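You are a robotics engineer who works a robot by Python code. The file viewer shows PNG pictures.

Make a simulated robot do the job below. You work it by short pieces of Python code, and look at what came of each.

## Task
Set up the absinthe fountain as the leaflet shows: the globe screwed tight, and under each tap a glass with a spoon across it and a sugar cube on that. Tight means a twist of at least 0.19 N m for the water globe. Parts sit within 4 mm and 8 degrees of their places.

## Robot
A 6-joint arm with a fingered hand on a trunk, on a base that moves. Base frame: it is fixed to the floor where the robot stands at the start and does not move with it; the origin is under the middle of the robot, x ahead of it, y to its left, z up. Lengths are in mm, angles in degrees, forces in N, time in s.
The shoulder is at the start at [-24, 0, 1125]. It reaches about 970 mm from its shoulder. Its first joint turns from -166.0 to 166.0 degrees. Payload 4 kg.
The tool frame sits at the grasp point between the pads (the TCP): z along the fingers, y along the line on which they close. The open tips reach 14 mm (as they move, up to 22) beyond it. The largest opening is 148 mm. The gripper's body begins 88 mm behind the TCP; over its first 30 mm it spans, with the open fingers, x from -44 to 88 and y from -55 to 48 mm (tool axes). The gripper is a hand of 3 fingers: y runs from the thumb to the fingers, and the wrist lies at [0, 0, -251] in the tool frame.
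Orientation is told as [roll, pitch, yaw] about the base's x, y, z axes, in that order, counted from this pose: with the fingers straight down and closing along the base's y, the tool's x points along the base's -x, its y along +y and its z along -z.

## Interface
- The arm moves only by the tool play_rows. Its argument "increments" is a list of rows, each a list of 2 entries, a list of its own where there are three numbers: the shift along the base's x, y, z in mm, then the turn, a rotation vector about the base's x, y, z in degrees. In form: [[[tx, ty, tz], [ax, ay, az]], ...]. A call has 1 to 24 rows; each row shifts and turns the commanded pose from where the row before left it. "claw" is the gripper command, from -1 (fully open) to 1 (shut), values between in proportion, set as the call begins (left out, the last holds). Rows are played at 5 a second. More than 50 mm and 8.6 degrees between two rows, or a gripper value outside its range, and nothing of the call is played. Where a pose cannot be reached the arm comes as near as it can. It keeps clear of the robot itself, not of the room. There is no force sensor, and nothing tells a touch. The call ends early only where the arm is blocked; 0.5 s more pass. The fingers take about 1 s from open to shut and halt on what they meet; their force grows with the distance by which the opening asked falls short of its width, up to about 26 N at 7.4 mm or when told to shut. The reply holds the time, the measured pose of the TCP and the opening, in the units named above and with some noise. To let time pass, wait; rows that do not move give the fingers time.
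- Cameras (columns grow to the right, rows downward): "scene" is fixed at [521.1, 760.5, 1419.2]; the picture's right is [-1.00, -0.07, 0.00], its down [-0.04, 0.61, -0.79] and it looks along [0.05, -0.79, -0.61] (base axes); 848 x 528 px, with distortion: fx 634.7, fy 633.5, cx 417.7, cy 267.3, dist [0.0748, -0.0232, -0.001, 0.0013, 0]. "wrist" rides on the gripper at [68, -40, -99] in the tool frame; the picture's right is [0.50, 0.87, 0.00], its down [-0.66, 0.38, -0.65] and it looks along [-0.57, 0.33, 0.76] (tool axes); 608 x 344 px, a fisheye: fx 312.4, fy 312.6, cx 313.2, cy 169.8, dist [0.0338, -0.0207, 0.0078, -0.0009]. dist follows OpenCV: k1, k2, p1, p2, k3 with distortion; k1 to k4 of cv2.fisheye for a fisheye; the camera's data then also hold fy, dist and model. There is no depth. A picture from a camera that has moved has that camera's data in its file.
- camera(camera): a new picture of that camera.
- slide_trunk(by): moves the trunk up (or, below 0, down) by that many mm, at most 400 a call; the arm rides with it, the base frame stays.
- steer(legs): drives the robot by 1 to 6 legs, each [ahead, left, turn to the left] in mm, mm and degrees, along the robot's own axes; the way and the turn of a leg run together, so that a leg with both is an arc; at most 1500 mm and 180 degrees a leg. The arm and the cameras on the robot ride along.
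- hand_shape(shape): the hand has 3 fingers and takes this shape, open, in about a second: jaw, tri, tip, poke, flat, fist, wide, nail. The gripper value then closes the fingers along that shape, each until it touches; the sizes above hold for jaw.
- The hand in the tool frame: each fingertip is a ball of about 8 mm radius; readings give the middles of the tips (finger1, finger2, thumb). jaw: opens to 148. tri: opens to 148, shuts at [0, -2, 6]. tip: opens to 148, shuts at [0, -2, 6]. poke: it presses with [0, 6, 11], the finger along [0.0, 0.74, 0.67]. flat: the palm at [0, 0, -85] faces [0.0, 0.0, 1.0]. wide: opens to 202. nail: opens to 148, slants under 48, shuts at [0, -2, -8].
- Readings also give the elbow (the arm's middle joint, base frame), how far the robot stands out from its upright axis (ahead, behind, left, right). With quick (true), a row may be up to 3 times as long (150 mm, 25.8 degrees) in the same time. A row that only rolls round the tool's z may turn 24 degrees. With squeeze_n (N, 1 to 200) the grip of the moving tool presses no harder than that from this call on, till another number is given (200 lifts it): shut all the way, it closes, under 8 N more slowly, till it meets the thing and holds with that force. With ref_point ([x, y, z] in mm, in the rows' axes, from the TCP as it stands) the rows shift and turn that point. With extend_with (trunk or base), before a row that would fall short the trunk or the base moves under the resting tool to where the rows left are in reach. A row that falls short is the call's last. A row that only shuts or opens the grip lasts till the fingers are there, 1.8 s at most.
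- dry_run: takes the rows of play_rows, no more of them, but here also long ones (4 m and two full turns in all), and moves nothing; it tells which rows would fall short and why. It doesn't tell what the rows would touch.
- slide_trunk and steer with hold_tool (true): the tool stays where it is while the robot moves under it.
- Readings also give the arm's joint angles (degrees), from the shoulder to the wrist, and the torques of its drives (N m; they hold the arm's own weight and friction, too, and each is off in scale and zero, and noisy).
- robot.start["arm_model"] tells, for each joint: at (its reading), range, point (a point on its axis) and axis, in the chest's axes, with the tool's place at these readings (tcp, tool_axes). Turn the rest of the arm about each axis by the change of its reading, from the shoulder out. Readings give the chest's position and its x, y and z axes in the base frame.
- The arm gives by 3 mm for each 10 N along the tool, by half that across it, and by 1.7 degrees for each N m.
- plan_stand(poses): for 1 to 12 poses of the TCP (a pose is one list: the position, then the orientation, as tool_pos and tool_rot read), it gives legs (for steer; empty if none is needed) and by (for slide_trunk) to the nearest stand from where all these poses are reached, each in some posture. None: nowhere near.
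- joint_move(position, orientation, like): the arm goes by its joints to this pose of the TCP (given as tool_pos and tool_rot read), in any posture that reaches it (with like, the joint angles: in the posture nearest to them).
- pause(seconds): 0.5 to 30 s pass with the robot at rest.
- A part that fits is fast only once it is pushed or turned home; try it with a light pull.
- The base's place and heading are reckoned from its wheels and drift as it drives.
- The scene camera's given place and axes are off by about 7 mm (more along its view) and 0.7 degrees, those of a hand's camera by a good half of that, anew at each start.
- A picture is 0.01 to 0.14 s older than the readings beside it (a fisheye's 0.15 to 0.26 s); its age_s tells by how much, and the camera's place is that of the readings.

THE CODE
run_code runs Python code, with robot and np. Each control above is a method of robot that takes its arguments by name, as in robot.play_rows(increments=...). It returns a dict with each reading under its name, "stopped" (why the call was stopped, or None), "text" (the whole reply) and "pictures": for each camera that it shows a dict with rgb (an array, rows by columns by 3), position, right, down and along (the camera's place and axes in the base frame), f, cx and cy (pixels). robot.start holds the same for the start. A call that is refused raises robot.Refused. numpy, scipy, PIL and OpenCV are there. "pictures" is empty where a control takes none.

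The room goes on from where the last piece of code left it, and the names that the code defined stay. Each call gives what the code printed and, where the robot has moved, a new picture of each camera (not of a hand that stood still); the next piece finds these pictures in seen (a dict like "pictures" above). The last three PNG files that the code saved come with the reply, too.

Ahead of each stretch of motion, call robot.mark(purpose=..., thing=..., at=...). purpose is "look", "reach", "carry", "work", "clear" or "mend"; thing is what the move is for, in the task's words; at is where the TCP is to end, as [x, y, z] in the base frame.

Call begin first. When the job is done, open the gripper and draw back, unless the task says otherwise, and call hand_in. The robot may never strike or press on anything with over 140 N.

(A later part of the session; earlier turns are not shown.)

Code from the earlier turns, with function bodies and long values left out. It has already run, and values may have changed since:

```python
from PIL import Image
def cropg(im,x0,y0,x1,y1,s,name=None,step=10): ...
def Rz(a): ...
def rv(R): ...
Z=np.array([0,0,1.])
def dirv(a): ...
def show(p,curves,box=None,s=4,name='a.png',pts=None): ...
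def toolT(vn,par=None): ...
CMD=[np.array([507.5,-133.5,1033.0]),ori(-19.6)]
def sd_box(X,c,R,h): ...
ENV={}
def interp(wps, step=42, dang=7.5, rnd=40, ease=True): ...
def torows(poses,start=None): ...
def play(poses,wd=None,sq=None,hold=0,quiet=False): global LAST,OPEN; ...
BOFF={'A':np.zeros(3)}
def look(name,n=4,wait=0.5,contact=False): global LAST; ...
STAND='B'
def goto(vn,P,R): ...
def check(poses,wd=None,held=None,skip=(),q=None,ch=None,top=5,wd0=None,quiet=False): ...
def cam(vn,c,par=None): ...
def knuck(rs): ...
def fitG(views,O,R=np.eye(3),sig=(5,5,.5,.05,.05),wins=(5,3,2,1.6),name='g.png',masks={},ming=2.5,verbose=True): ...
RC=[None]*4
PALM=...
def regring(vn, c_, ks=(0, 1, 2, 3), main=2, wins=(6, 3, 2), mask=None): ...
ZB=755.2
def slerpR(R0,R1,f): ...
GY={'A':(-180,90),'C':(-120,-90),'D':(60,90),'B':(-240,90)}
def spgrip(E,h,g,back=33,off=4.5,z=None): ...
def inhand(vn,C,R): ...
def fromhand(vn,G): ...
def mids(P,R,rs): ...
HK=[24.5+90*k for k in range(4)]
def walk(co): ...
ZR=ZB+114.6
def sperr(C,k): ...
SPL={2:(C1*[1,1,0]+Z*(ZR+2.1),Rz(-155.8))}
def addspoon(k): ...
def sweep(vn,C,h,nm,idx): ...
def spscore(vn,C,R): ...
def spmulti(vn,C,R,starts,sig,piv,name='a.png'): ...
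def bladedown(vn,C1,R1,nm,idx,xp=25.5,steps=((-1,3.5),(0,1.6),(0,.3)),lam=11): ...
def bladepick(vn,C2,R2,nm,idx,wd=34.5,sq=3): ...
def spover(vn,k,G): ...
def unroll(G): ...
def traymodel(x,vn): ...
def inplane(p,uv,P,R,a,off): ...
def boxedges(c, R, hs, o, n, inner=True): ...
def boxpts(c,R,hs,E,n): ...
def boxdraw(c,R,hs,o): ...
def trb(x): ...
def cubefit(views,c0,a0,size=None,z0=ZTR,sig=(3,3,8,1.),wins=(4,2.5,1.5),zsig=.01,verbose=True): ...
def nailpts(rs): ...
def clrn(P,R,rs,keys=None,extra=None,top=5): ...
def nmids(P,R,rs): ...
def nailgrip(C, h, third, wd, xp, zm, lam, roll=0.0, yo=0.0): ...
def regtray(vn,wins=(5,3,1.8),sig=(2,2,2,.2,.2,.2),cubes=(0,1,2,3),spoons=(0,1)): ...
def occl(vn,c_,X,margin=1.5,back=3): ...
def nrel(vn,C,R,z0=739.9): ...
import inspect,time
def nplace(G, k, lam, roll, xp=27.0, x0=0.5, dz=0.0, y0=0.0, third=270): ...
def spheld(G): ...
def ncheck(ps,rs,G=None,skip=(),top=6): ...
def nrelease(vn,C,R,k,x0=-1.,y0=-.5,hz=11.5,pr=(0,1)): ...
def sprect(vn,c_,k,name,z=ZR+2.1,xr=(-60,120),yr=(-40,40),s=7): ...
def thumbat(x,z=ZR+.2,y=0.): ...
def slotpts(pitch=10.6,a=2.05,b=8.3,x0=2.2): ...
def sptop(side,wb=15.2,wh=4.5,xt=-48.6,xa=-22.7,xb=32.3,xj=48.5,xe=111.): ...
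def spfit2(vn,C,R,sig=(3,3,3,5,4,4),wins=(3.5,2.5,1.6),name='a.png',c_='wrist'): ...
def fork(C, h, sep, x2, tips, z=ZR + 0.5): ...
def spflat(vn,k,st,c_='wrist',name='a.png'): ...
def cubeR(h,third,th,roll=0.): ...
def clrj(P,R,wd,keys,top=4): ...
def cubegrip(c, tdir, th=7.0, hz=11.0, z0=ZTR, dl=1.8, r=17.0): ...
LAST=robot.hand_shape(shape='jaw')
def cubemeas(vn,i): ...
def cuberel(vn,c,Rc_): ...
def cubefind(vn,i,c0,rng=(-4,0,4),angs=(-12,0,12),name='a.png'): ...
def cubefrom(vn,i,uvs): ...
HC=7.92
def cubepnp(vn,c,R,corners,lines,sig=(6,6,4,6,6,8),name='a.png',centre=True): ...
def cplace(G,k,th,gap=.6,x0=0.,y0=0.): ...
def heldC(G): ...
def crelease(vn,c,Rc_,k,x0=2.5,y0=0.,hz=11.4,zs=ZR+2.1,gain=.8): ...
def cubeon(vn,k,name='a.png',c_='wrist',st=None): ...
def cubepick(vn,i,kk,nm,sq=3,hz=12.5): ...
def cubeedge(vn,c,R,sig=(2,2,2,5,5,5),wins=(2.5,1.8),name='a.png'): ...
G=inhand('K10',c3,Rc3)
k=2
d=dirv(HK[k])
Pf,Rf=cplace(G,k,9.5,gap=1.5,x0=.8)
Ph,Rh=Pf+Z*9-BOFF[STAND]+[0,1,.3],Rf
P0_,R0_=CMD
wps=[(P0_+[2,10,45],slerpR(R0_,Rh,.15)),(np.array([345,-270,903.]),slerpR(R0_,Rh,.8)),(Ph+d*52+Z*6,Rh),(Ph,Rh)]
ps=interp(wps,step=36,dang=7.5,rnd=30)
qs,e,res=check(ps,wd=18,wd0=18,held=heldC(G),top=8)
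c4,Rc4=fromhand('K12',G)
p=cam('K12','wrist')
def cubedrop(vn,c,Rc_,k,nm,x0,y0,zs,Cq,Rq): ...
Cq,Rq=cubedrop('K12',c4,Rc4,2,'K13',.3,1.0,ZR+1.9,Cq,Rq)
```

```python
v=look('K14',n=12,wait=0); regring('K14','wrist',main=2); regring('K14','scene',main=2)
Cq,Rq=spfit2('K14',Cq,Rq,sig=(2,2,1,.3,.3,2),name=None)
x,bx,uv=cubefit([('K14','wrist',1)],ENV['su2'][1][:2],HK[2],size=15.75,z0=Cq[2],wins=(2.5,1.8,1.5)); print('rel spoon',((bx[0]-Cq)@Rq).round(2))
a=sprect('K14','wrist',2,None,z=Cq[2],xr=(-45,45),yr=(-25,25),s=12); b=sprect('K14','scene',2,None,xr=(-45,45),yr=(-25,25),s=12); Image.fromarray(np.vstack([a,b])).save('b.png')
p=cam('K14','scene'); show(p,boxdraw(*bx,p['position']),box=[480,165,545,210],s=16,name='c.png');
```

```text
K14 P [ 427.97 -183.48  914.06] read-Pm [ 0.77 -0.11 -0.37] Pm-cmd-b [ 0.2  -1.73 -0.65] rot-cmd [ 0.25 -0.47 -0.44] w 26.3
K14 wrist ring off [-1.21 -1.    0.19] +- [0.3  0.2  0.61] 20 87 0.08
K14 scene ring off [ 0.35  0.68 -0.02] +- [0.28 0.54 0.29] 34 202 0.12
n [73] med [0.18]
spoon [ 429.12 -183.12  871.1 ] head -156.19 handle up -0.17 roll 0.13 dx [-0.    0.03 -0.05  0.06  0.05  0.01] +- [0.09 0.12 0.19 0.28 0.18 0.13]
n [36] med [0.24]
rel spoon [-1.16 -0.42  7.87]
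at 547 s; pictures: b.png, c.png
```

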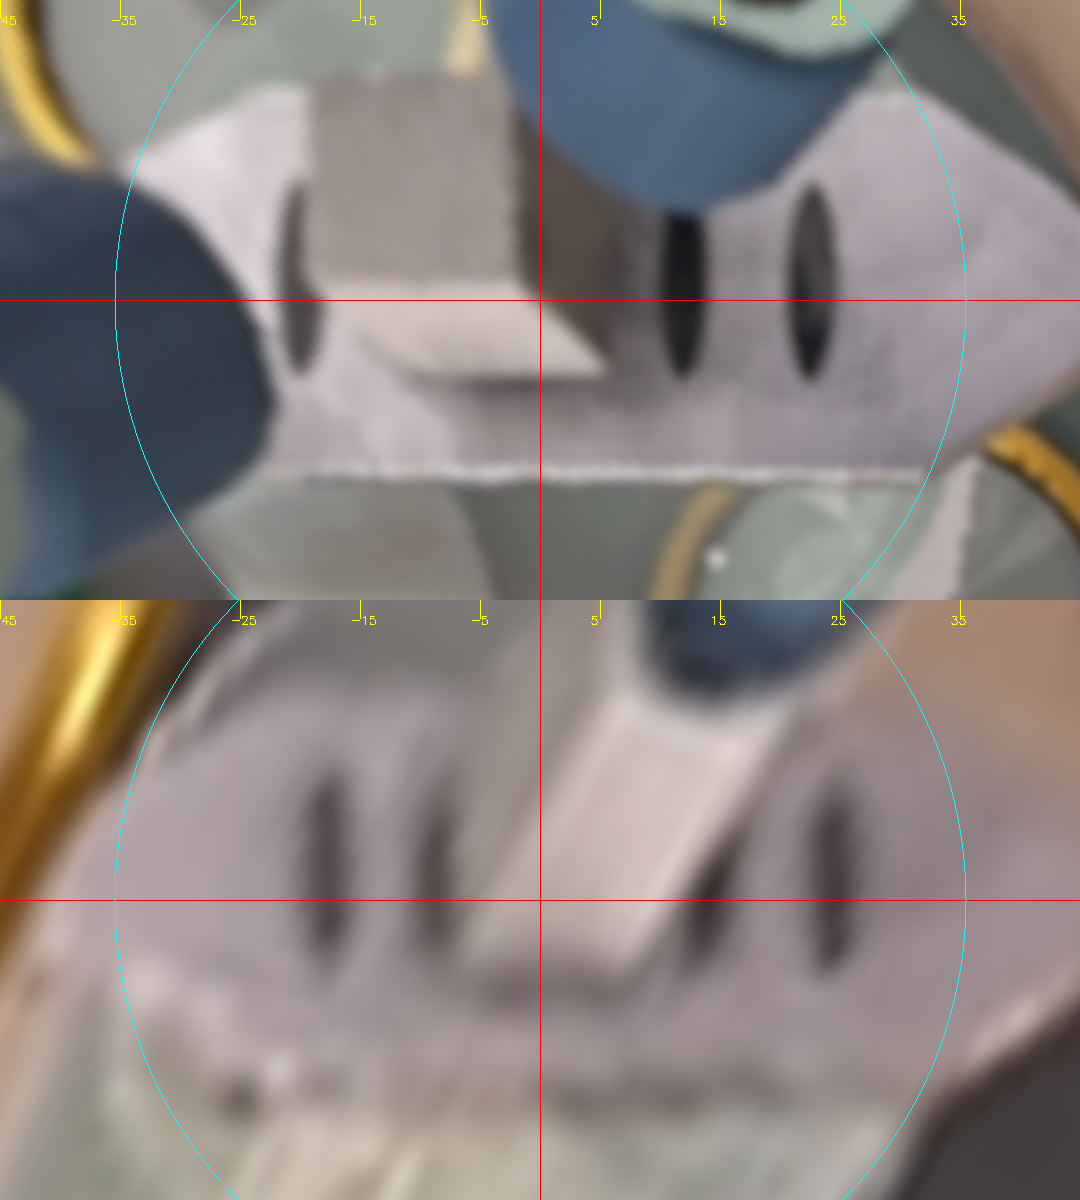

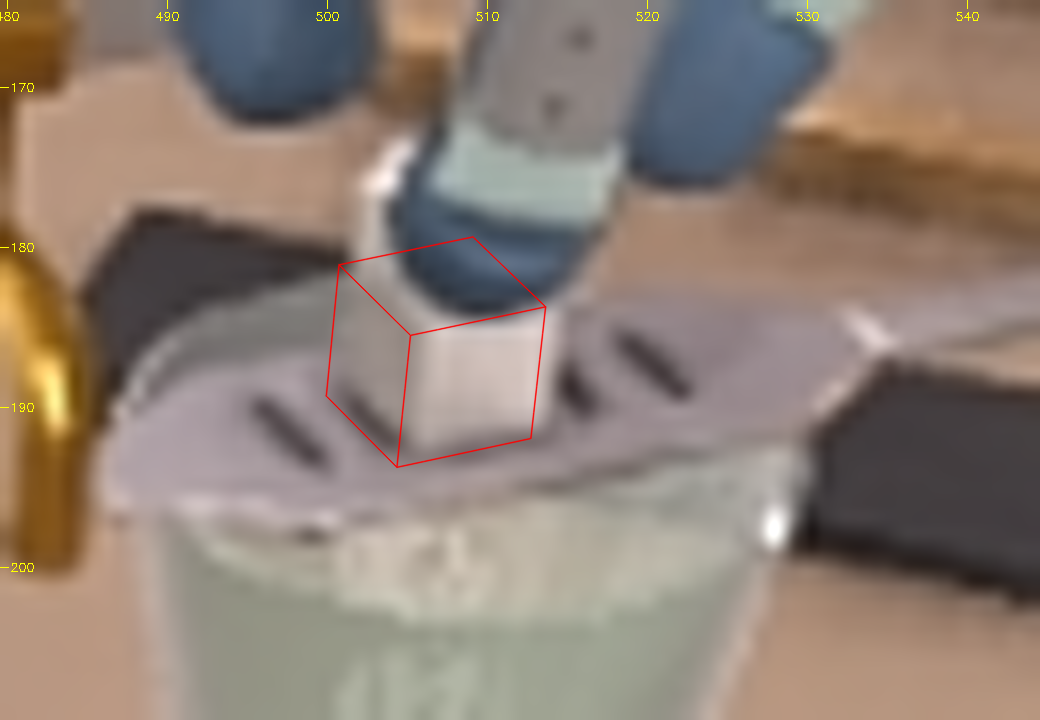

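```python
Pn,Rn=toolT('K14'); d=dirv(HK[2]); cc=bx[0]; zs=Cq[2]+.3
m_=mids(np.zeros(3),Rn,[17]*3); Pg=cc*[1,1,0]-d*.8-Rn[:,2]*6*[1,1,0]+Z*(zs+12.5-m_[2,2])
Pc,Rc=goto('K14',Pg,Rn); P0_,R0_=CMD; print(Pc-P0_,clrj(Pg,Rn,26,('t2','su2','sb2')))
robot.mark(purpose='mend',thing='sugar cube',at=[float(x) for x in Pc])
play([(P0_+(Pc-P0_)*np.array([a,a,b]),Rc) for a,b in((.8,.3),(1,.7),(1,.93),(1,1))]); print(LAST['fingertips'])
v=look('K15',n=8,wait=0.5); regring('K15','wrist',main=2)
Cq2,Rq2=spfit2('K15',Cq,Rq,sig=(2,2,1,.3,.3,2),name=None); c1=Cq2+Rq2@((cc-Cq)@Rq); cuberel('K15',c1,Rz(HK[2]+.7))
p=cam('K15','wrist'); show(p,boxdraw(c1,Rz(HK[2]+.7),np.full(3,HC),p['position']),box=[270,90,370,190],s=10);
```

```text
[  3.64   0.92 -21.48] [(0.4, 'sb2', [-0.0, -23.0, 6.0]), (2.8, 'su2', [20.0, 12.0, 6.0]), (5.7, 't2', [0.0, 36.0, -99.0])]
t 547.6 pos [432.3, -183.8, 893.1] err [ 2.83 -2.25  1.66] [ 0.23 -0.44 -0.44] w 26.3 q [9.3, 19.7, 0.0, 129.2, 28.5, 20.4, -82.8] 
   tq [-0.64, -15.11, -0.19, -4.77, 0.13, 0.07, -0.09] tips [[19.7, 10.1, 6.0], [-19.2, 11.1, 6.5], [0.0, -20.2, 5.5]]
[[19.7, 10.1, 6.0], [-19.2, 11.1, 6.5], [0.0, -20.2, 5.5]]
K15 P [ 431.97 -182.82  893.3 ] read-Pm [ 0.11 -0.24 -0.11] Pm-cmd-b [ 0.72 -2.11  0.37] rot-cmd [ 0.27 -0.48 -0.45] w 26.3
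K15 wrist ring off [-0.81 -0.98 -0.86] +- [0.27 0.21 0.59] 18 81 0.07
n [51] med [0.18]
spoon [ 429.04 -183.04  871.39] head -156.15 handle up -0.19 roll 0.11 dx [ 0.04 -0.09  0.28 -0.02  0.02  0.04] +- [0.1  0.14 0.16 0.29 0.18 0.16]
middles from cube centre [[-10.6, -19.4, 9.0], [-13.2, 19.4, 8.7], [18.5, 1.4, 4.2]] nominal [[-11.6, -18.9, 9.2], [-13.1, 19.4, 9.2], [18.4, 1.4, 3.7]]
at 548 s; pictures: scene, wrist, a.png
```

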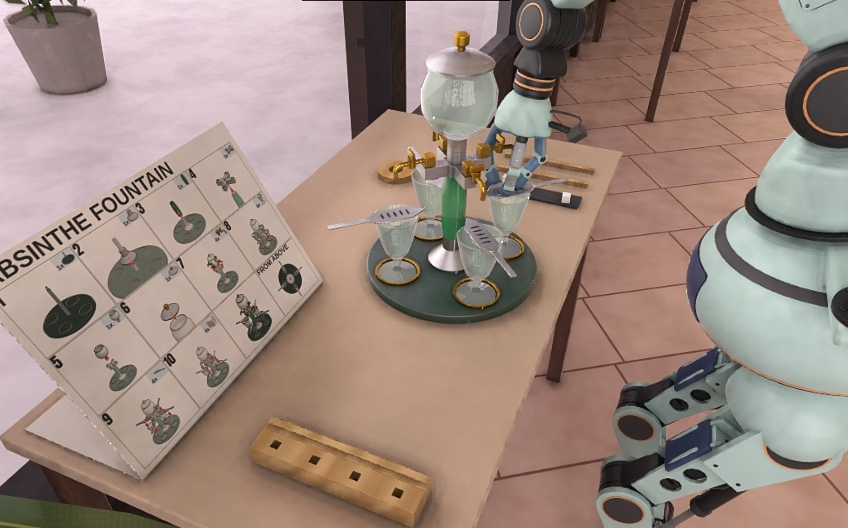

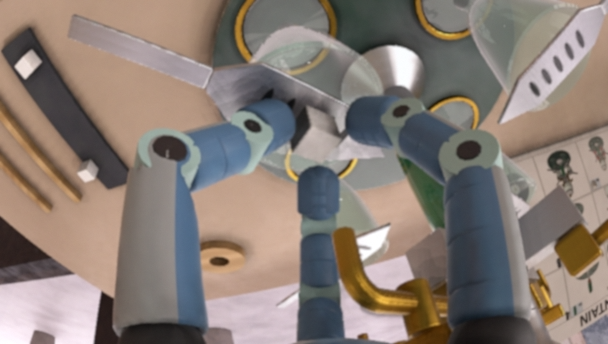

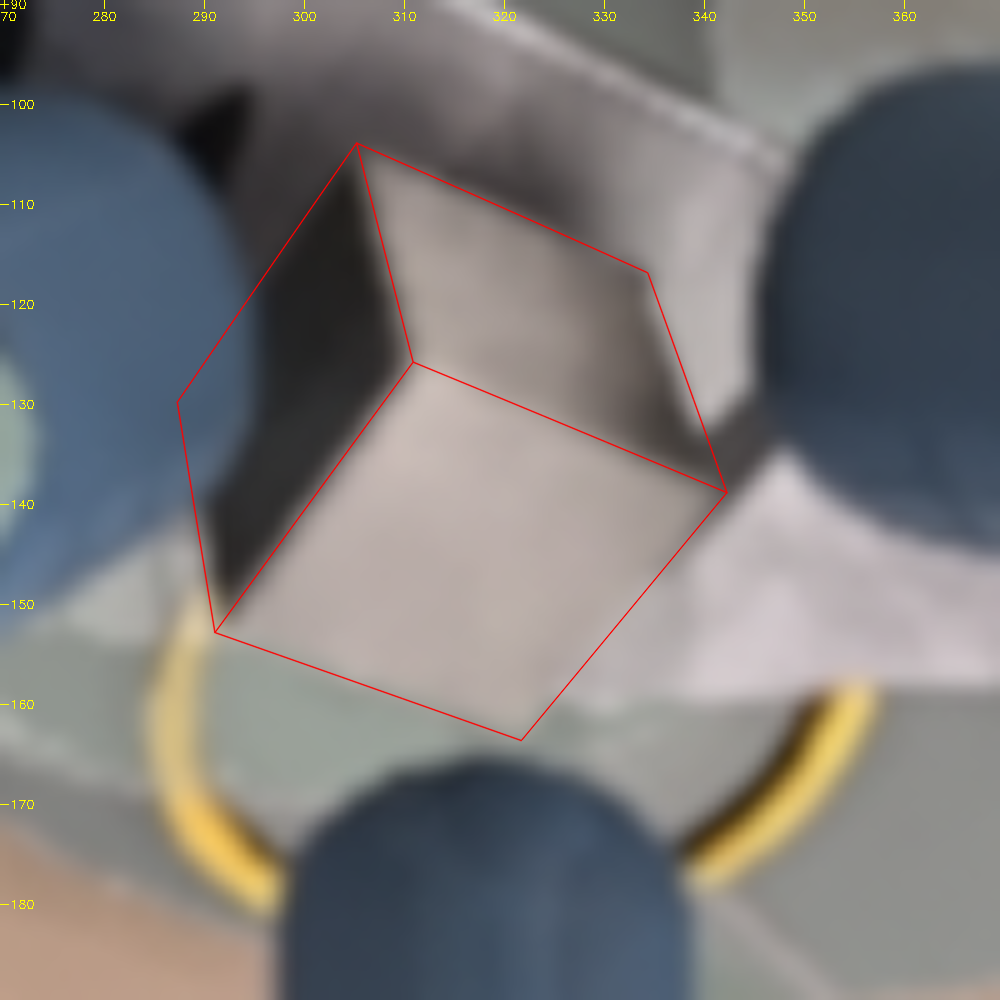

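```python
P0_,R0_=CMD
play([(P0_-Z*.5+d*1.0,R0_)],quiet=True)
play([tuple(CMD)],wd=6,sq=3,hold=1); print(LAST['fingertips'])
assert 12<LAST['width']<24
P0_,R0_=CMD
robot.mark(purpose='mend',thing='sugar cube',at=[float(x) for x in P0_+Z*3+d*4.5])
play([(P0_+Z*2,R0_),(P0_+Z*3.2+d*1.5,R0_),(P0_+Z*3.2+d*4.6,R0_)])
v=look('K16',n=8,wait=0.5); regring('K16','wrist',main=2); print(LAST['fingertips'])
Cq2,Rq2=spfit2('K16',Cq,Rq,sig=(2,2,1,.3,.3,2),name=None); print(sperr(Cq2,2))
c4,Rc4=fromhand('K16',G); c4,Rc4=cubeedge('K16',c4,Rc4,wins=(4,2.5,1.8)); cuberel('K16',c4,Rc4); print('rel spoon',((c4-Cq2)@Rq2).round(2),rv(Rq2.T@Rc4))
```

```text
t 549.7 pos [432.0, -183.6, 892.1] err [ 3.44 -1.64  1.16] [ 0.23 -0.44 -0.44] w 16.6 q [9.5, 19.8, 0.0, 129.1, 28.7, 20.2, -83.1] 
   tq [0.47, -14.38, -0.16, -4.83, 0.15, 0.05, -0.16] tips [[14.0, 6.6, 6.2], [-13.5, 7.3, 6.7], [-0.3, -15.6, 5.2]]
[[14.0, 6.6, 6.2], [-13.5, 7.3, 6.7], [-0.3, -15.6, 5.2]]
t 550.6 pos [427.3, -185.0, 896.4] err [ 2.93 -1.13  2.26] [ 0.28 -0.53 -0.54] w 16.7 q [10.0, 19.1, 0.0, 129.8, 28.9, 20.4, -83.8] 
   tq [0.09, -14.2, -0.43, -4.89, 0.11, 0.15, -0.06] tips [[14.0, 6.6, 6.2], [-13.5, 7.5, 6.6], [-0.3, -15.6, 5.2]]
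K16 P [ 426.52 -185.13  895.63] read-Pm [0.61 0.75 0.62] Pm-cmd-b [ 0.22 -2.08 -0.16] rot-cmd [ 0.26 -0.45 -0.51] w 16.7
K16 wrist ring off [-0.01 -0.93 -1.18] +- [0.25 0.17 0.56] 23 85 0.1
[[14.0, 6.6, 6.2], [-13.5, 7.5, 6.6], [-0.3, -15.6, 5.2]]
n [20] med [0.16]
spoon [ 428.17 -184.33  870.96] head -156.17 handle up -0.15 roll 0.09 dx [ 1.36  0.74 -0.13 -0.04 -0.02  0.02] +- [0.31 0.46 0.7  0.3  0.29 0.27]
[0.6 2.9]
n [29] med [0.22]
dx [-1.4   0.38  0.36  1.85 -5.75  1.19] +- [0.46 0.49 0.86 0.76 0.87 0.78]
middles from cube centre [[-4.3, -14.6, 7.4], [-6.2, 12.9, 6.6], [17.2, 0.4, 3.9]] nominal [[-5.4, -14.0, 7.8], [-6.3, 12.7, 7.3], [17.1, 0.1, 3.2]]
rel spoon [-0.49  0.01 11.49] [ 1.   -0.81  1.63]
at 551 s; pictures: scene, wrist, a.png
```

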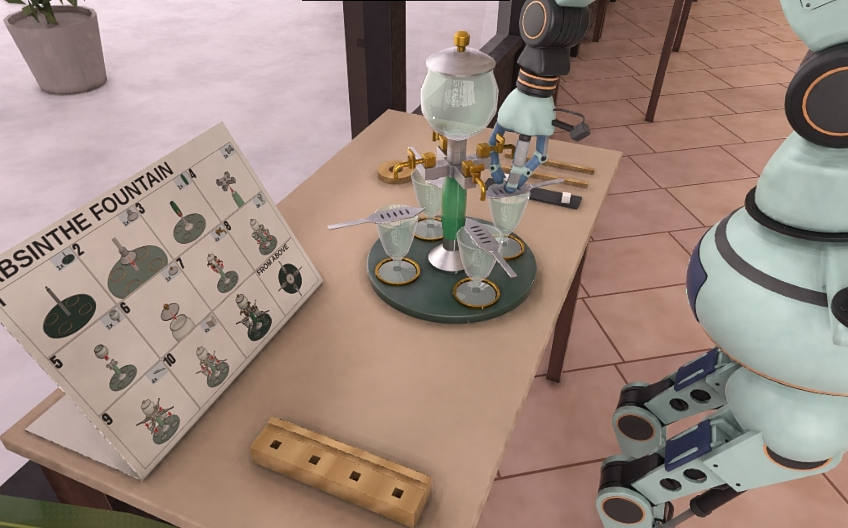

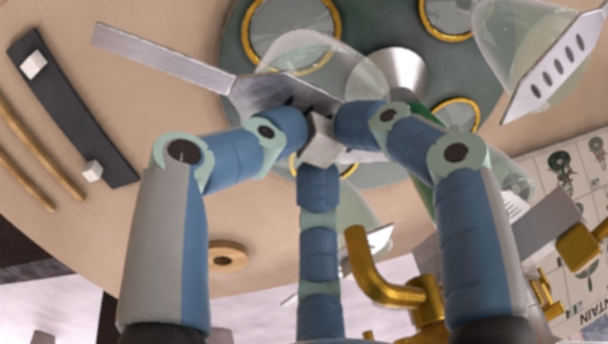

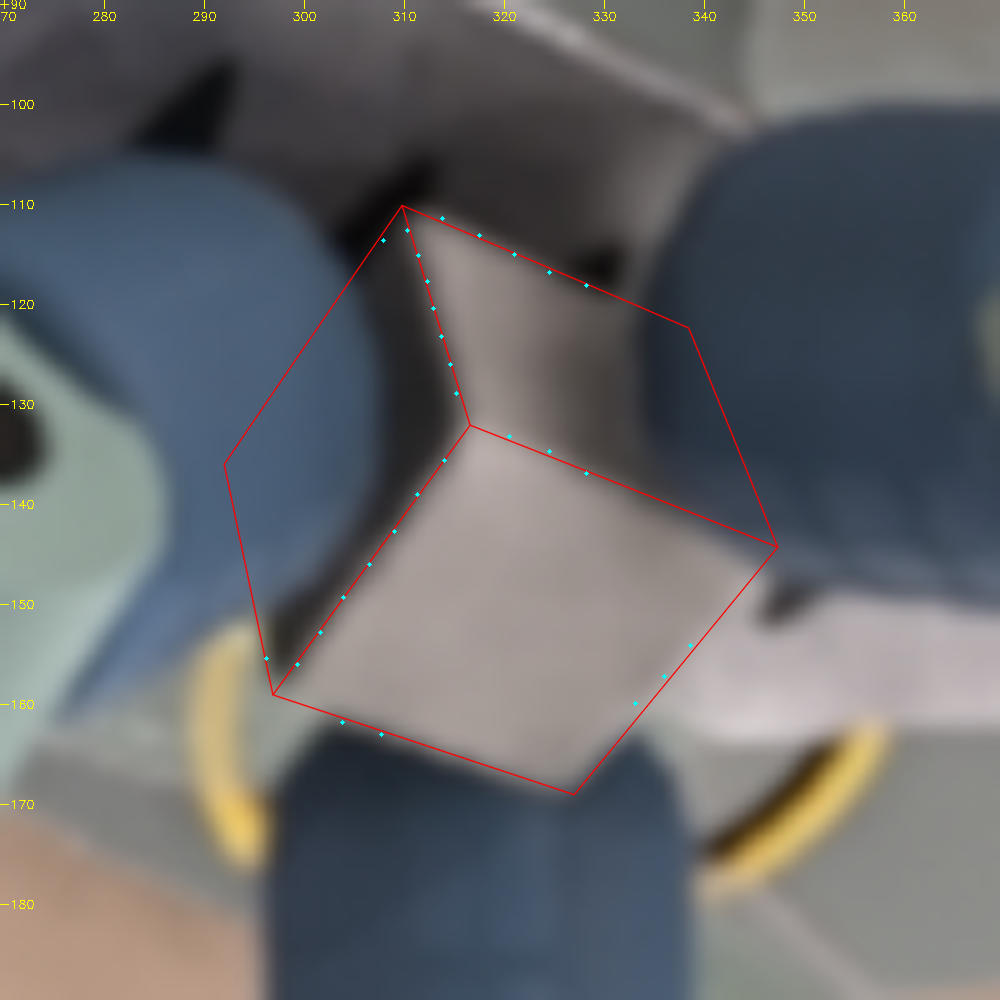

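```python
regring('K16','scene',main=2)
a=sprect('K15','wrist',2,None,z=871.3,xr=(-60,130),yr=(-38,38),s=6); b=sprect('K16','wrist',2,None,z=871.3,xr=(-60,130),yr=(-38,38),s=6); Image.fromarray(np.vstack([a,b])).save('b.png')
Image.fromarray(np.vstack([cropg(cam(n,'scene')['rgb'],470,160,580,215,10) for n in ('K15','K16')])).save('c.png')
```

```text
K16 scene ring off [ 0.34  0.71 -0.02] +- [0.28 0.54 0.29] 35 203 0.13
at 551 s; pictures: b.png, c.png
```

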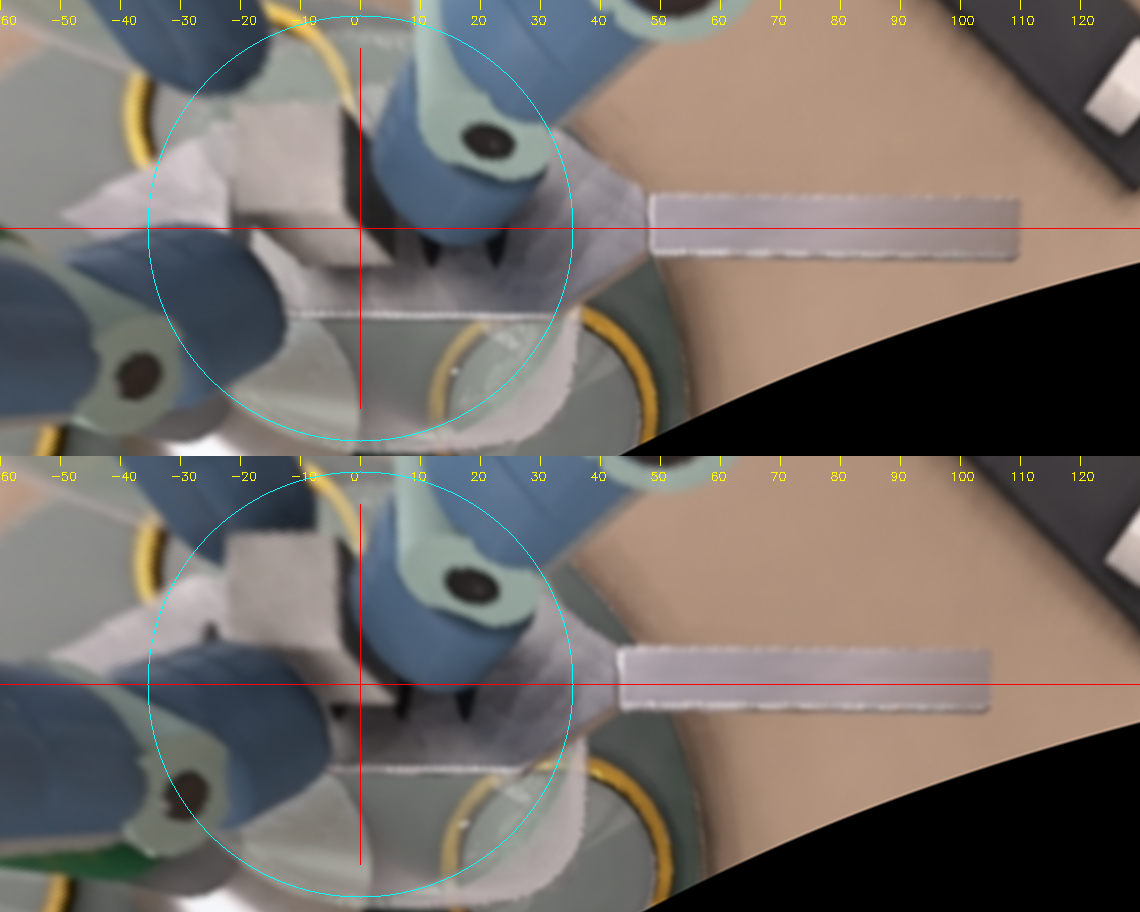

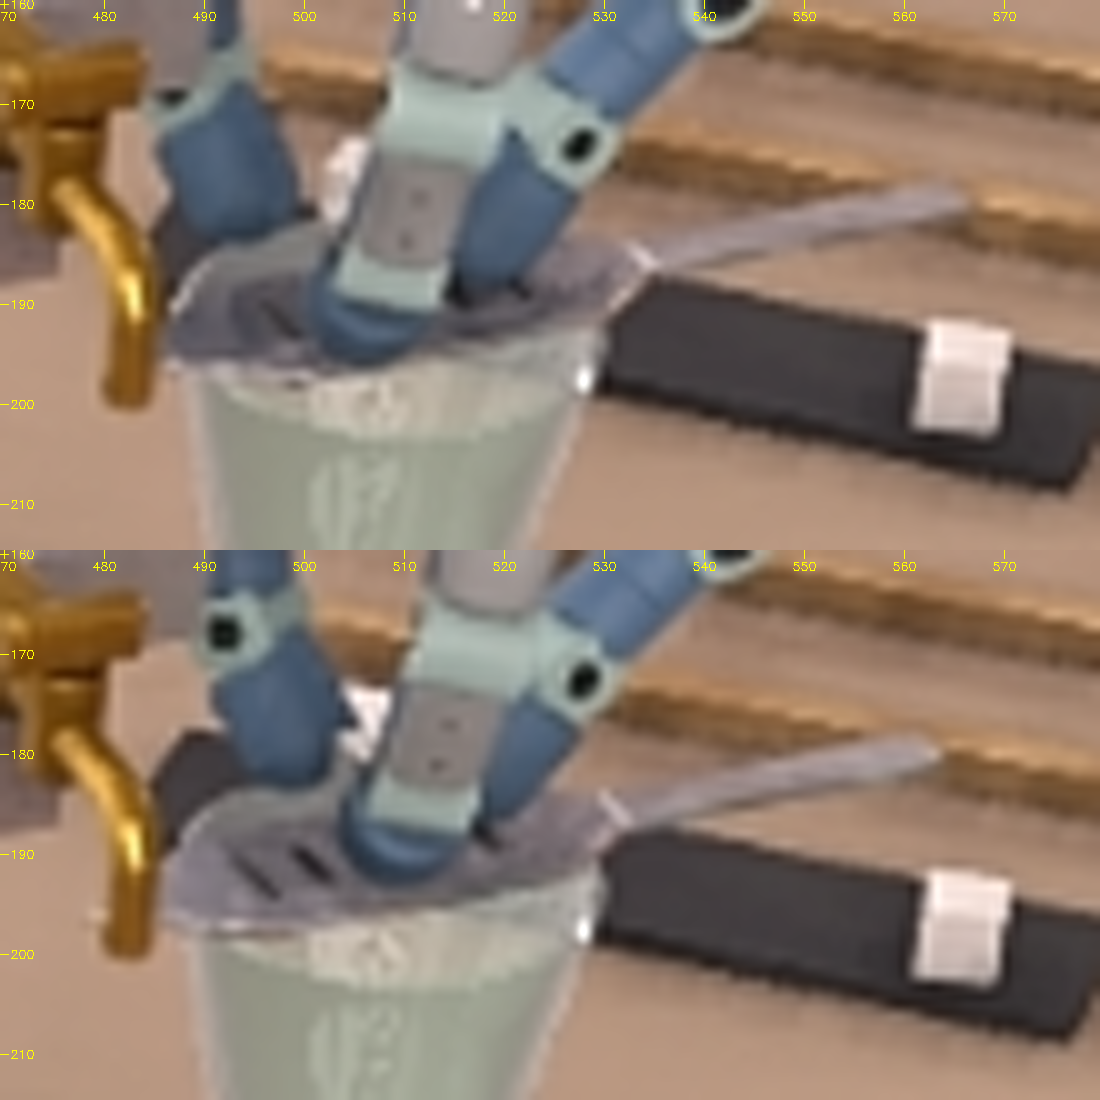

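```python
Cq3,Rq3=spflat('K16',2,[(a,b,c) for a in (-6.5,-5) for b in (1.5,3) for c in (-1,0)],name='a.png')
print('cube rel spoon',((c4-Cq3)@Rq3).round(2),'cube off glass',sperr(c4,2)); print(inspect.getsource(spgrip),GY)
Pn,Rn=toolT('K16'); print('thumb over spoon',[(mids(Pn,Rn,[r_]*3)[2,2]-Cq3[2]).round(1) for r_ in (15.6,20.5)])
```

```text
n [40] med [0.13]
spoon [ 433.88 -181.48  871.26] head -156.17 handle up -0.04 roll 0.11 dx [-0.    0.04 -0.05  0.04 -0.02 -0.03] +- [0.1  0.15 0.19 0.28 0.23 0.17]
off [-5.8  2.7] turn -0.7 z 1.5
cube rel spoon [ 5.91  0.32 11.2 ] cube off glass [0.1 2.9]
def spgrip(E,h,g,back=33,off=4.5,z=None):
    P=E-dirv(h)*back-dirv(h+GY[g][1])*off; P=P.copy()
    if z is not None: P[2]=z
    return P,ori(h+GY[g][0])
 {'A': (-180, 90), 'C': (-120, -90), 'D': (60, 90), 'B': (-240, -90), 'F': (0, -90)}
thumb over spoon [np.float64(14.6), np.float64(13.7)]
at 551 s; pictures: a.png
```

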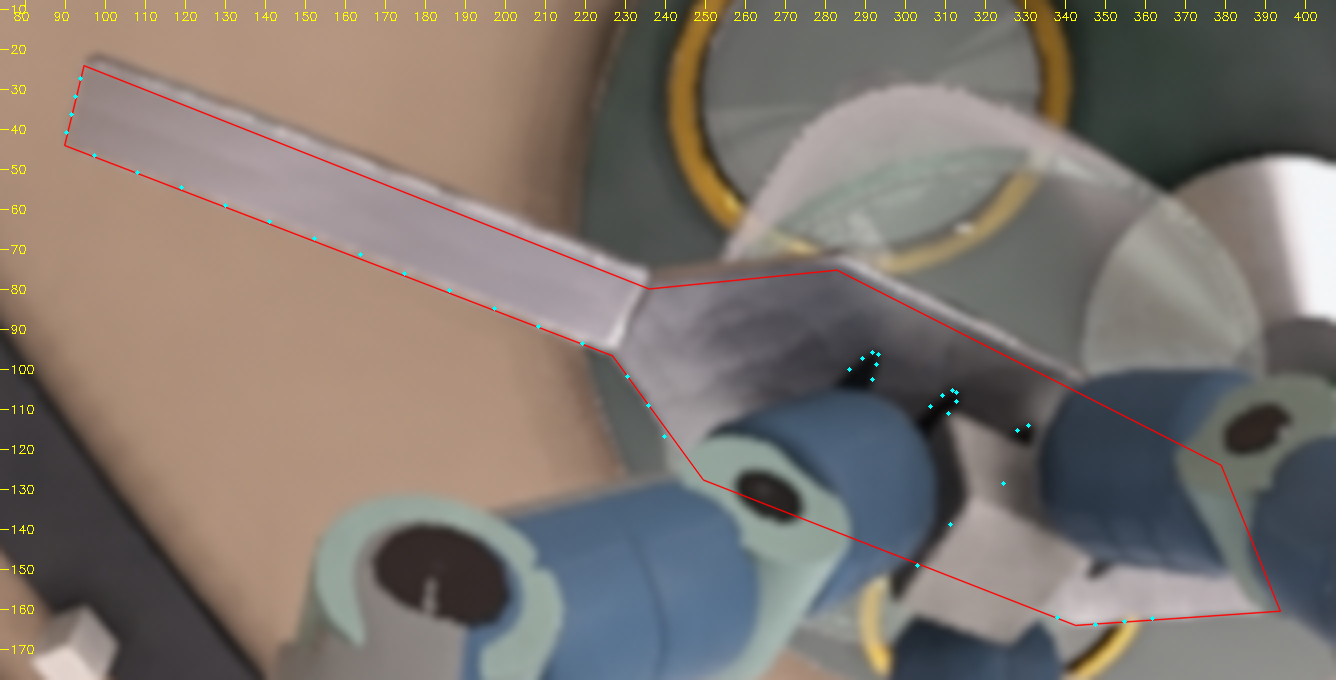

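```python
G=inhand('K16',c4,Rc4); P0_,R0_=CMD; dv=-d*3.3-dirv(HK[2]+90)*.3-Z*1.0
robot.mark(purpose='mend',thing='sugar cube',at=[float(x) for x in P0_+dv])
play([(P0_+dv*t,R0_) for t in (.6,1)])
v=look('K17',n=8,wait=0.5); regring('K17','wrist',main=2); print(LAST['fingertips'])
Cq4,Rq4=spfit2('K17',Cq3,Rq3,sig=(2,2,1,.3,.3,2),name=None); print(sperr(Cq4,2))
c5,Rc5=cubeedge('K17',*fromhand('K17',G)); print('rel spoon',((c5-Cq4)@Rq4).round(2),rv(Rq4.T@Rc5))
Pn,Rn=toolT('K17'); print('thumb over spoon',[(mids(Pn,Rn,[r_]*3)[2,2]-Cq4[2]).round(1) for r_ in (15.6,20.5)],clrj(Pn,Rn,26,('t2',)))
```

```text
t 551.8 pos [430.0, -183.5, 894.9] err [ 2.75 -1.27  1.76] [ 0.23 -0.44 -0.54] w 16.7 q [9.6, 19.2, 0.0, 129.7, 28.5, 20.4, -83.0] 
   tq [-0.13, -13.7, -0.54, -5.1, 0.04, 0.05, -0.06] tips [[14.0, 6.6, 6.2], [-13.5, 7.5, 6.6], [-0.3, -15.6, 5.2]]
K17 P [ 429.35 -183.12  894.71] read-Pm [0.7  0.19 0.2 ] Pm-cmd-b [ 0.15 -1.57 -0.04] rot-cmd [ 0.22 -0.49 -0.5 ] w 16.7
K17 wrist ring off [-1.03 -0.62 -0.51] +- [0.27 0.23 0.6 ] 17 79 0.11
[[14.0, 6.6, 6.2], [-13.5, 7.5, 6.6], [-0.3, -15.6, 5.2]]
n [36] med [0.12]
spoon [ 433.8  -181.21  871.28] head -156.08 handle up -0.13 roll 0.14 dx [-0.03 -0.25 -0.01  0.04  0.08  0.09] +- [0.11 0.18 0.21 0.29 0.23 0.19]
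[-5.9  2.4]
n [26] med [0.15]
dx [-0.04  0.02 -0.24 -0.06 -0.42 -0.03] +- [0.58 0.47 0.83 0.72 0.89 0.81]
rel spoon [ 3.29 -0.75 10.7 ] [ 0.95 -1.18  1.52]
thumb over spoon [np.float64(14.3), np.float64(13.4)] [(7.5, 't2', [0.0, 36.0, -99.0])]
at 552 s; pictures: scene, wrist, a.png
```

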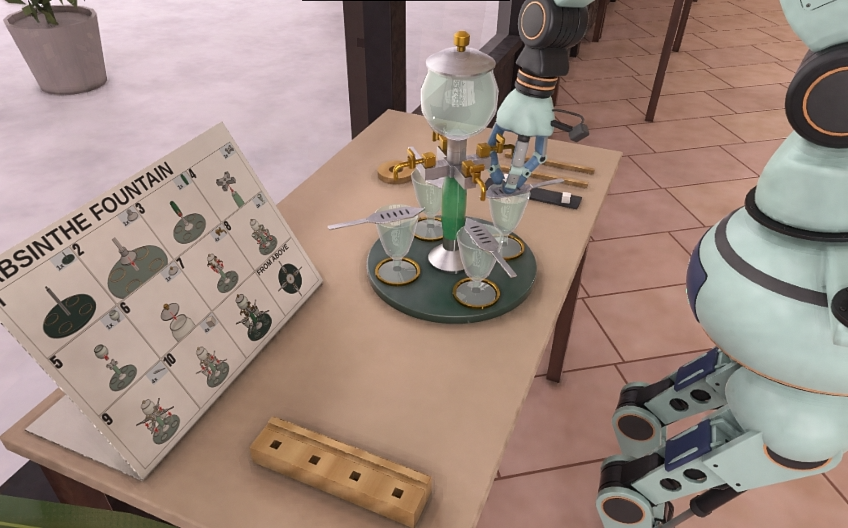

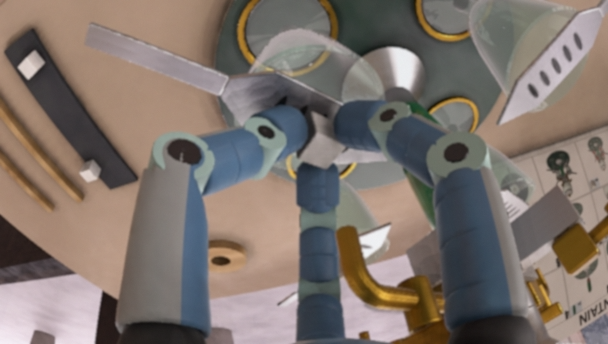

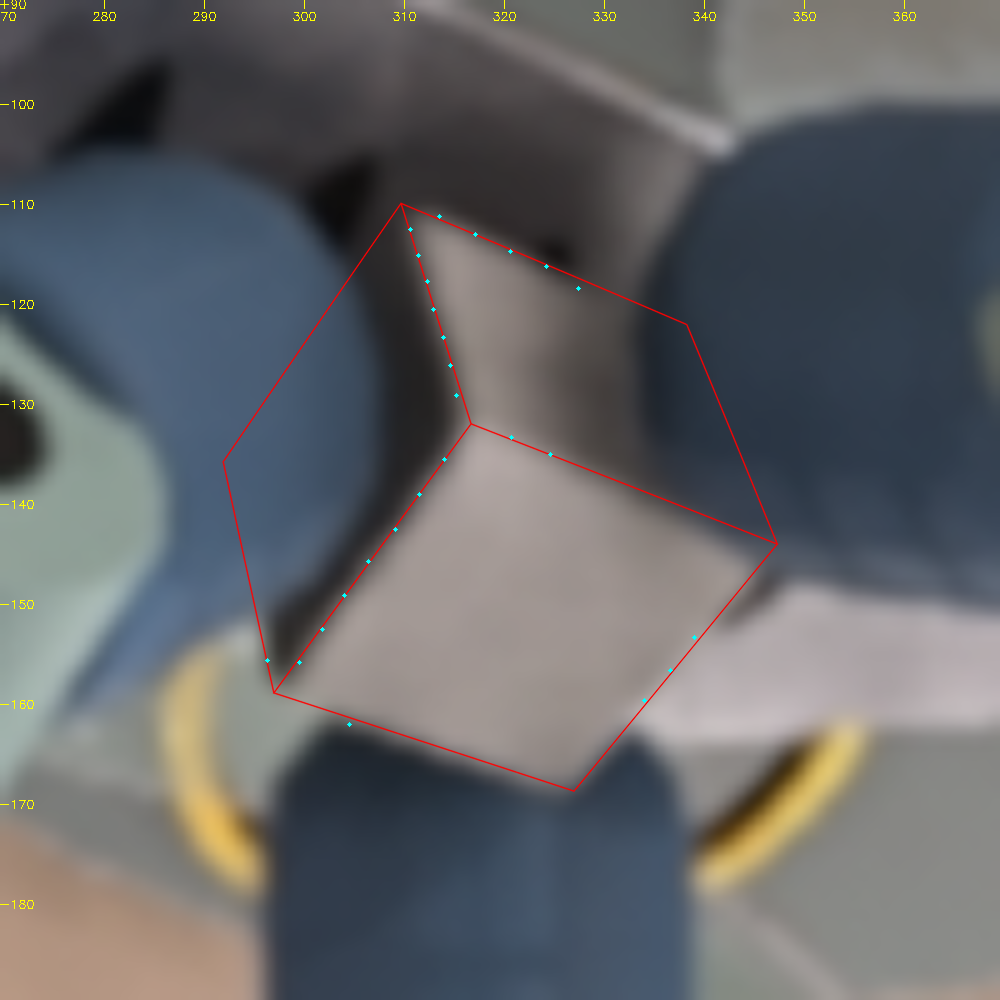

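```python
P0_,R0_=CMD
robot.mark(purpose='clear',thing='sugar cube',at=[float(x) for x in P0_+Z*19])
play([tuple(CMD)],wd=26,quiet=True); print(LAST['fingertips'],LAST['clock'])
play([(P0_+Z*z_+d*a,R0_) for z_,a in ((3,0),(10,0),(16,0),(19,1))])
look('K18',n=10,wait=0.5); regring('K18','wrist',main=2); regring('K18','scene',main=2)
Cq5,Rq5=spfit2('K18',Cq4,Rq4,sig=(2,2,1,.3,.3,2),name=None); print('spoon off',sperr(Cq5,2),Cq5[2]-ZR)
cubeon('K18',2,st=[(a,b,da) for a in (-6,-4,-2) for b in (0,2,4) for da in (-3,3)])
x,bx,uv=cubefit([('K18','wrist',1)],ENV['su2'][1][:2],HK[2],size=15.75,z0=Cq5[2],wins=(2.5,1.8,1.5)); print('rel spoon',((bx[0]-Cq5)@Rq5).round(2),x[2]-HK[2])
O_,Ro_=fitG([('K18','wrist',1),('K18','scene',1)],RC[2]*[1,1,0]+Z*(ZB+.5),sig=(1.5,1.5,.3,.05,.05),wins=(3,1.8),name='b.png'); print('glass off',sperr(O_,2),O_-RC[2])
```

```text
[[19.5, 10.1, 5.5], [-17.8, 9.4, 6.1], [1.0, -20.4, 5.8]] 553.3
t 554.4 pos [428.4, -183.8, 914.6] err [ 2.06 -1.16  2.46] [ 0.14 -0.49 -0.54] w 26.4 q [9.7, 16.3, 0.0, 129.6, 25.2, 23.0, -79.6] 
   tq [-0.01, -13.59, -0.13, -5.39, 0.05, 0.13, -0.01] tips [[18.0, 10.7, 5.6], [-17.8, 9.4, 6.1], [1.0, -20.4, 5.8]]
K18 P [ 428.09 -183.72  913.96] read-Pm [0.51 0.47 0.45] Pm-cmd-b [-0.35 -1.83  0.31] rot-cmd [ 0.18 -0.47 -0.47] w 26.4
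K18 wrist ring off [-0.75  0.06 -0.48] +- [0.29 0.19 0.6 ] 22 87 0.11
K18 scene ring off [ 0.35  0.7  -0.02] +- [0.28 0.54 0.29] 34 203 0.12
n [60] med [0.2]
spoon [ 433.87 -181.2   871.08] head -156.06 handle up -0.08 roll 0.18 dx [-0.07  0.03 -0.19  0.03 -0.04  0.02] +- [0.1  0.16 0.23 0.29 0.22 0.17]
spoon off [-5.9  2.4] 1.2800272227672167
cube on 2 off [-5.8  1.1] turn 0.7 score 28.8
n [37] med [0.21]
rel spoon [-0.31 -0.91  7.88] 0.9648941093001042
glass [ 426.21 -180.76  755.61] tilt [-0.02  0.  ] dx [-0.86  0.84 -0.09 -0.02  0.  ] +- [0.14 0.16 0.21 0.05 0.05] n [87, 176] med [0.68, 0.3]
glass off [ 0.9 -1.2] [-0.86  0.82  1.61]
at 555 s; pictures: scene, wrist, a.png, b.png
```

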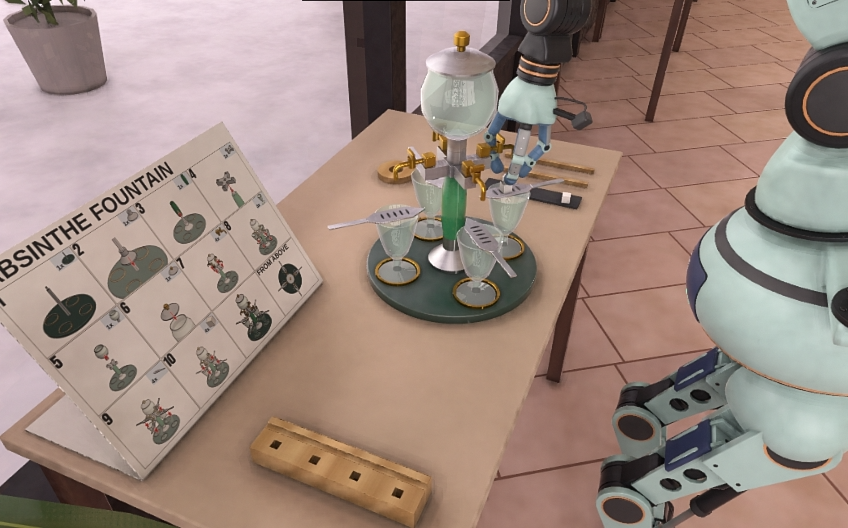

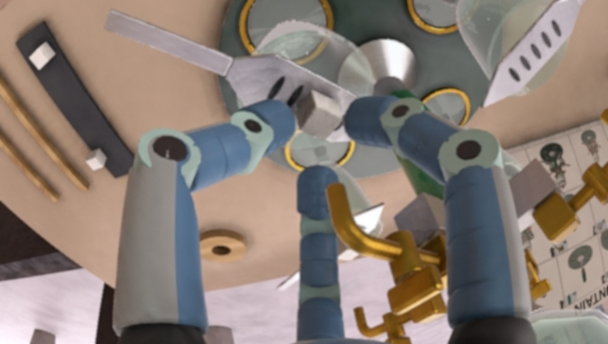

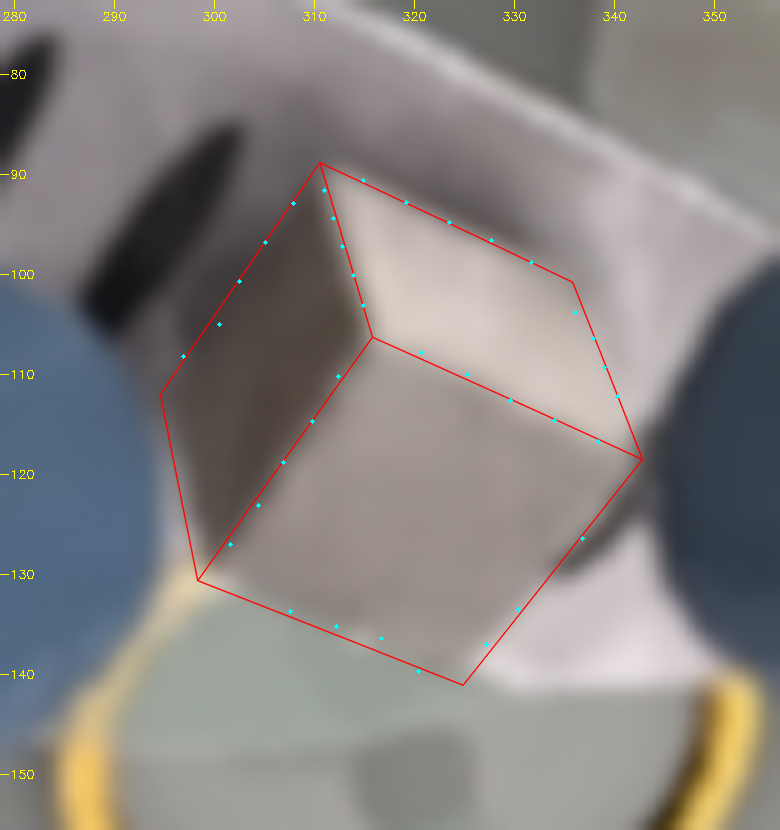

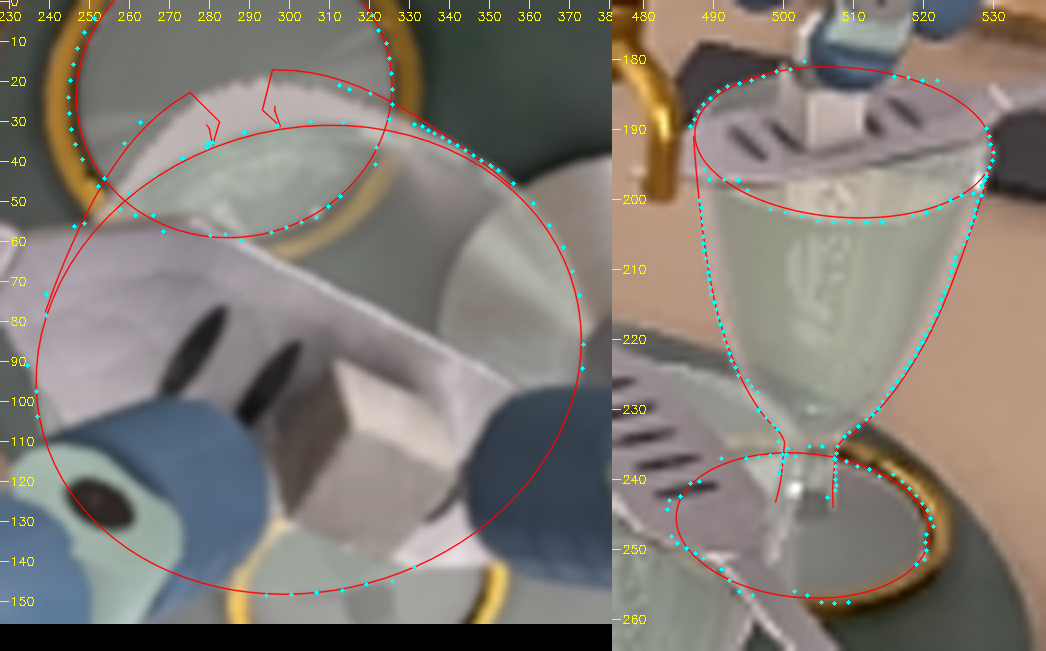

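```python
h5=np.degrees(np.arctan2(Rq5[1,0],Rq5[0,0])); Cs5=Cq5*[1,1,0]+Z*(ZR+2.1)+dirv(HK[2])*.3-dirv(HK[2]+90)*.5
SPL[2]=(Cs5,Rz(h5)); addspoon(2); ENV['su2']=(sd_box,Cs5+Rz(h5)@[-.3,-.9,7.9],Rz(h5),np.full(3,7.9))
E=Cs5+dirv(h5)*111; Pg,Rg=spgrip(E,h5,'D',back=26,off=3.7,z=ZR+2.1+5.2); print(Pg,((mids(Pg,Rg,[23]*3)-Cs5)@Rz(h5)).round(1))
Pc,Rc=goto('K18',Pg,Rg); P0_,R0_=CMD
ps=interp([(P0_+d*42+Z*1,slerpR(R0_,Rc,.3)),(Pc+Z*28,Rc),(Pc,Rc)],step=26,dang=7,rnd=15)
qs,e,res=check(ps,wd=30,wd0=26,held=np.vstack([PALM,knuck([23]*3)]),top=8); print(np.c_[np.array([p_[0] for p_ in ps]),qs[1:]].round(0))
```

```text
[ 354.2  -211.98  877.1 ] [[ 65.1 -15.2  -0.8]
 [ 85.   19.3  -0.8]
 [104.9 -15.2  -0.8]]
n 8 ikerr 0.2 qend [ 14.  20.   0. 134.   5.  20. -32.] maxdq [2. 3. 0. 2. 4. 3. 9.] min|J6| 20.0
  clear [('sb2', (1.2, 7, 10)), ('sh2', (1.7, 7, 35)), ('g2', (10.1, 7, 9)), ('su2', (15.4, 0, 23)), ('t2', (16.2, 1, 398)), ('globe', (25.0, 0, 143)), ('crossA', (32.8, 0, 396)), ('lid', (51.6, 0, 62))]
[[ 415. -188.  912.   10.   16.    0.  130.   22.   23.  -75.]
 [ 395. -197.  913.   12.   15.    0.  132.   19.   23.  -69.]
 [ 382. -202.  911.   13.   14.    0.  133.   16.   23.  -60.]
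 [ 373. -205.  909.   13.   14.    0.  133.   12.   23.  -51.]
 [ 364. -208.  907.   13.   15.    0.  134.    8.   24.  -42.]
 [ 356. -211.  903.   14.   15.    0.  134.    5.   24.  -33.]
 [ 354. -212.  886.   14.   18.    0.  134.    5.   21.  -32.]
 [ 354. -212.  876.   14.   20.    0.  134.    5.   20.  -32.]]
at 555 s; pictures: none, as the robot has not moved
```

```python
Pg,Rg=spgrip(E,h5,'D',back=24,off=4.6,z=ZR+2.1+5.2); Pc,Rc=goto('K18',Pg,Rg)
ps=interp([(P0_+d*42+Z*1,slerpR(R0_,Rc,.4)),(Pc+Z*28,Rc),(Pc,Rc)],step=26,dang=7.8,rnd=15)
qs,e,res=check(ps,wd=36,wd0=26,held=np.vstack([PALM,knuck([26]*3)]),top=6)
robot.mark(purpose='mend',thing='spoon',at=[float(x) for x in Pc])
play(ps[:2],quiet=True) if False else None
play(ps,wd=36,sq=20)
look('K19',n=10,wait=0.5); regring('K19','wrist',main=2); regring('K19','scene',main=2); print(LAST['fingertips'])
Cq6,Rq6=spfit2('K19',Cs5,Rz(h5),sig=(2,2,1,.3,.3,2),name=None); Cq6,Rq6=spfit2('K19',Cq6,Rq6,sig=(2,2,1,.3,.3,2)); print('spoon off',sperr(Cq6,2),Cq6[2]-ZR); cuberel('K19',Cq6,Rq6)
a=sprect('K19','wrist',2,None,z=Cq6[2],xr=(-60,130),yr=(-40,40),s=6); b=sprect('K19','scene',2,None,xr=(-60,130),yr=(-40,40),s=6); Image.fromarray(np.vstack([a,b])).save('b.png')
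```

```text
n 7 ikerr 0.2 qend [ 14.  19.   0. 134.   5.  20. -32.] maxdq [ 2.  3.  0.  2.  4.  3. 10.] min|J6| 20.0
  clear [('sb2', (1.6, 6, 10)), ('sh2', (4.1, 6, 35)), ('g2', (10.6, 6, 9)), ('t2', (15.8, 1, 398)), ('su2', (17.0, 0, 23)), ('globe', (23.9, 0, 143))]
t 556.7 pos [354.7, -212.5, 875.7] err [ 3.13 -0.51 -0.06] [-0.28 -0.37 -0.32] w 34.6 q [13.9, 19.4, 0.0, 134.5, 5.3, 18.8, -32.5] 
   tq [-0.26, -13.64, -0.25, -4.57, -0.06, 0.2, -0.06] tips [[21.4, 13.6, 6.0], [-22.3, 13.2, 6.6], [0.3, -26.9, 6.5]]
K19 P [ 353.69 -212.63  876.84] read-Pm [ 1.06  0.49 -0.62] Pm-cmd-b [ 0.16 -1.2  -0.74] rot-cmd [-0.29 -0.5  -0.29] w 34.6
K19 wrist ring off [-0.44 -1.16 -1.13] +- [0.27 0.14 0.69] 40 57 0.14
K19 scene ring off [ 0.36  0.68 -0.02] +- [0.28 0.54 0.29] 34 202 0.12
[[21.4, 13.6, 6.0], [-22.3, 13.2, 6.6], [0.3, -26.9, 6.5]]
n [29] med [0.11]
spoon [ 434.13 -181.22  870.85] head -156.12 handle up 0.05 roll -0.02 dx [-0.53  0.6  -1.03 -0.02 -0.05 -0.07] +- [0.15 0.2  0.19 0.29 0.27 0.28]
n [29] med [0.11]
spoon [ 434.18 -181.27  870.8 ] head -156.17 handle up 0.08 roll -0.04 dx [-0.03  0.05 -0.04 -0.03 -0.03 -0.04] +- [0.15 0.2  0.19 0.29 0.27 0.28]
spoon off [-6.2  2.6] 1.0044087026249144
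middles from cube centre [[64.9, -16.0, -1.2], [86.9, 21.8, -1.8], [110.5, -17.7, -1.8]] nominal [[65.4, -16.9, -1.2], [87.1, 21.8, -1.2], [110.6, -17.5, -1.3]]
at 557 s; pictures: scene, wrist, a.png, b.png
```

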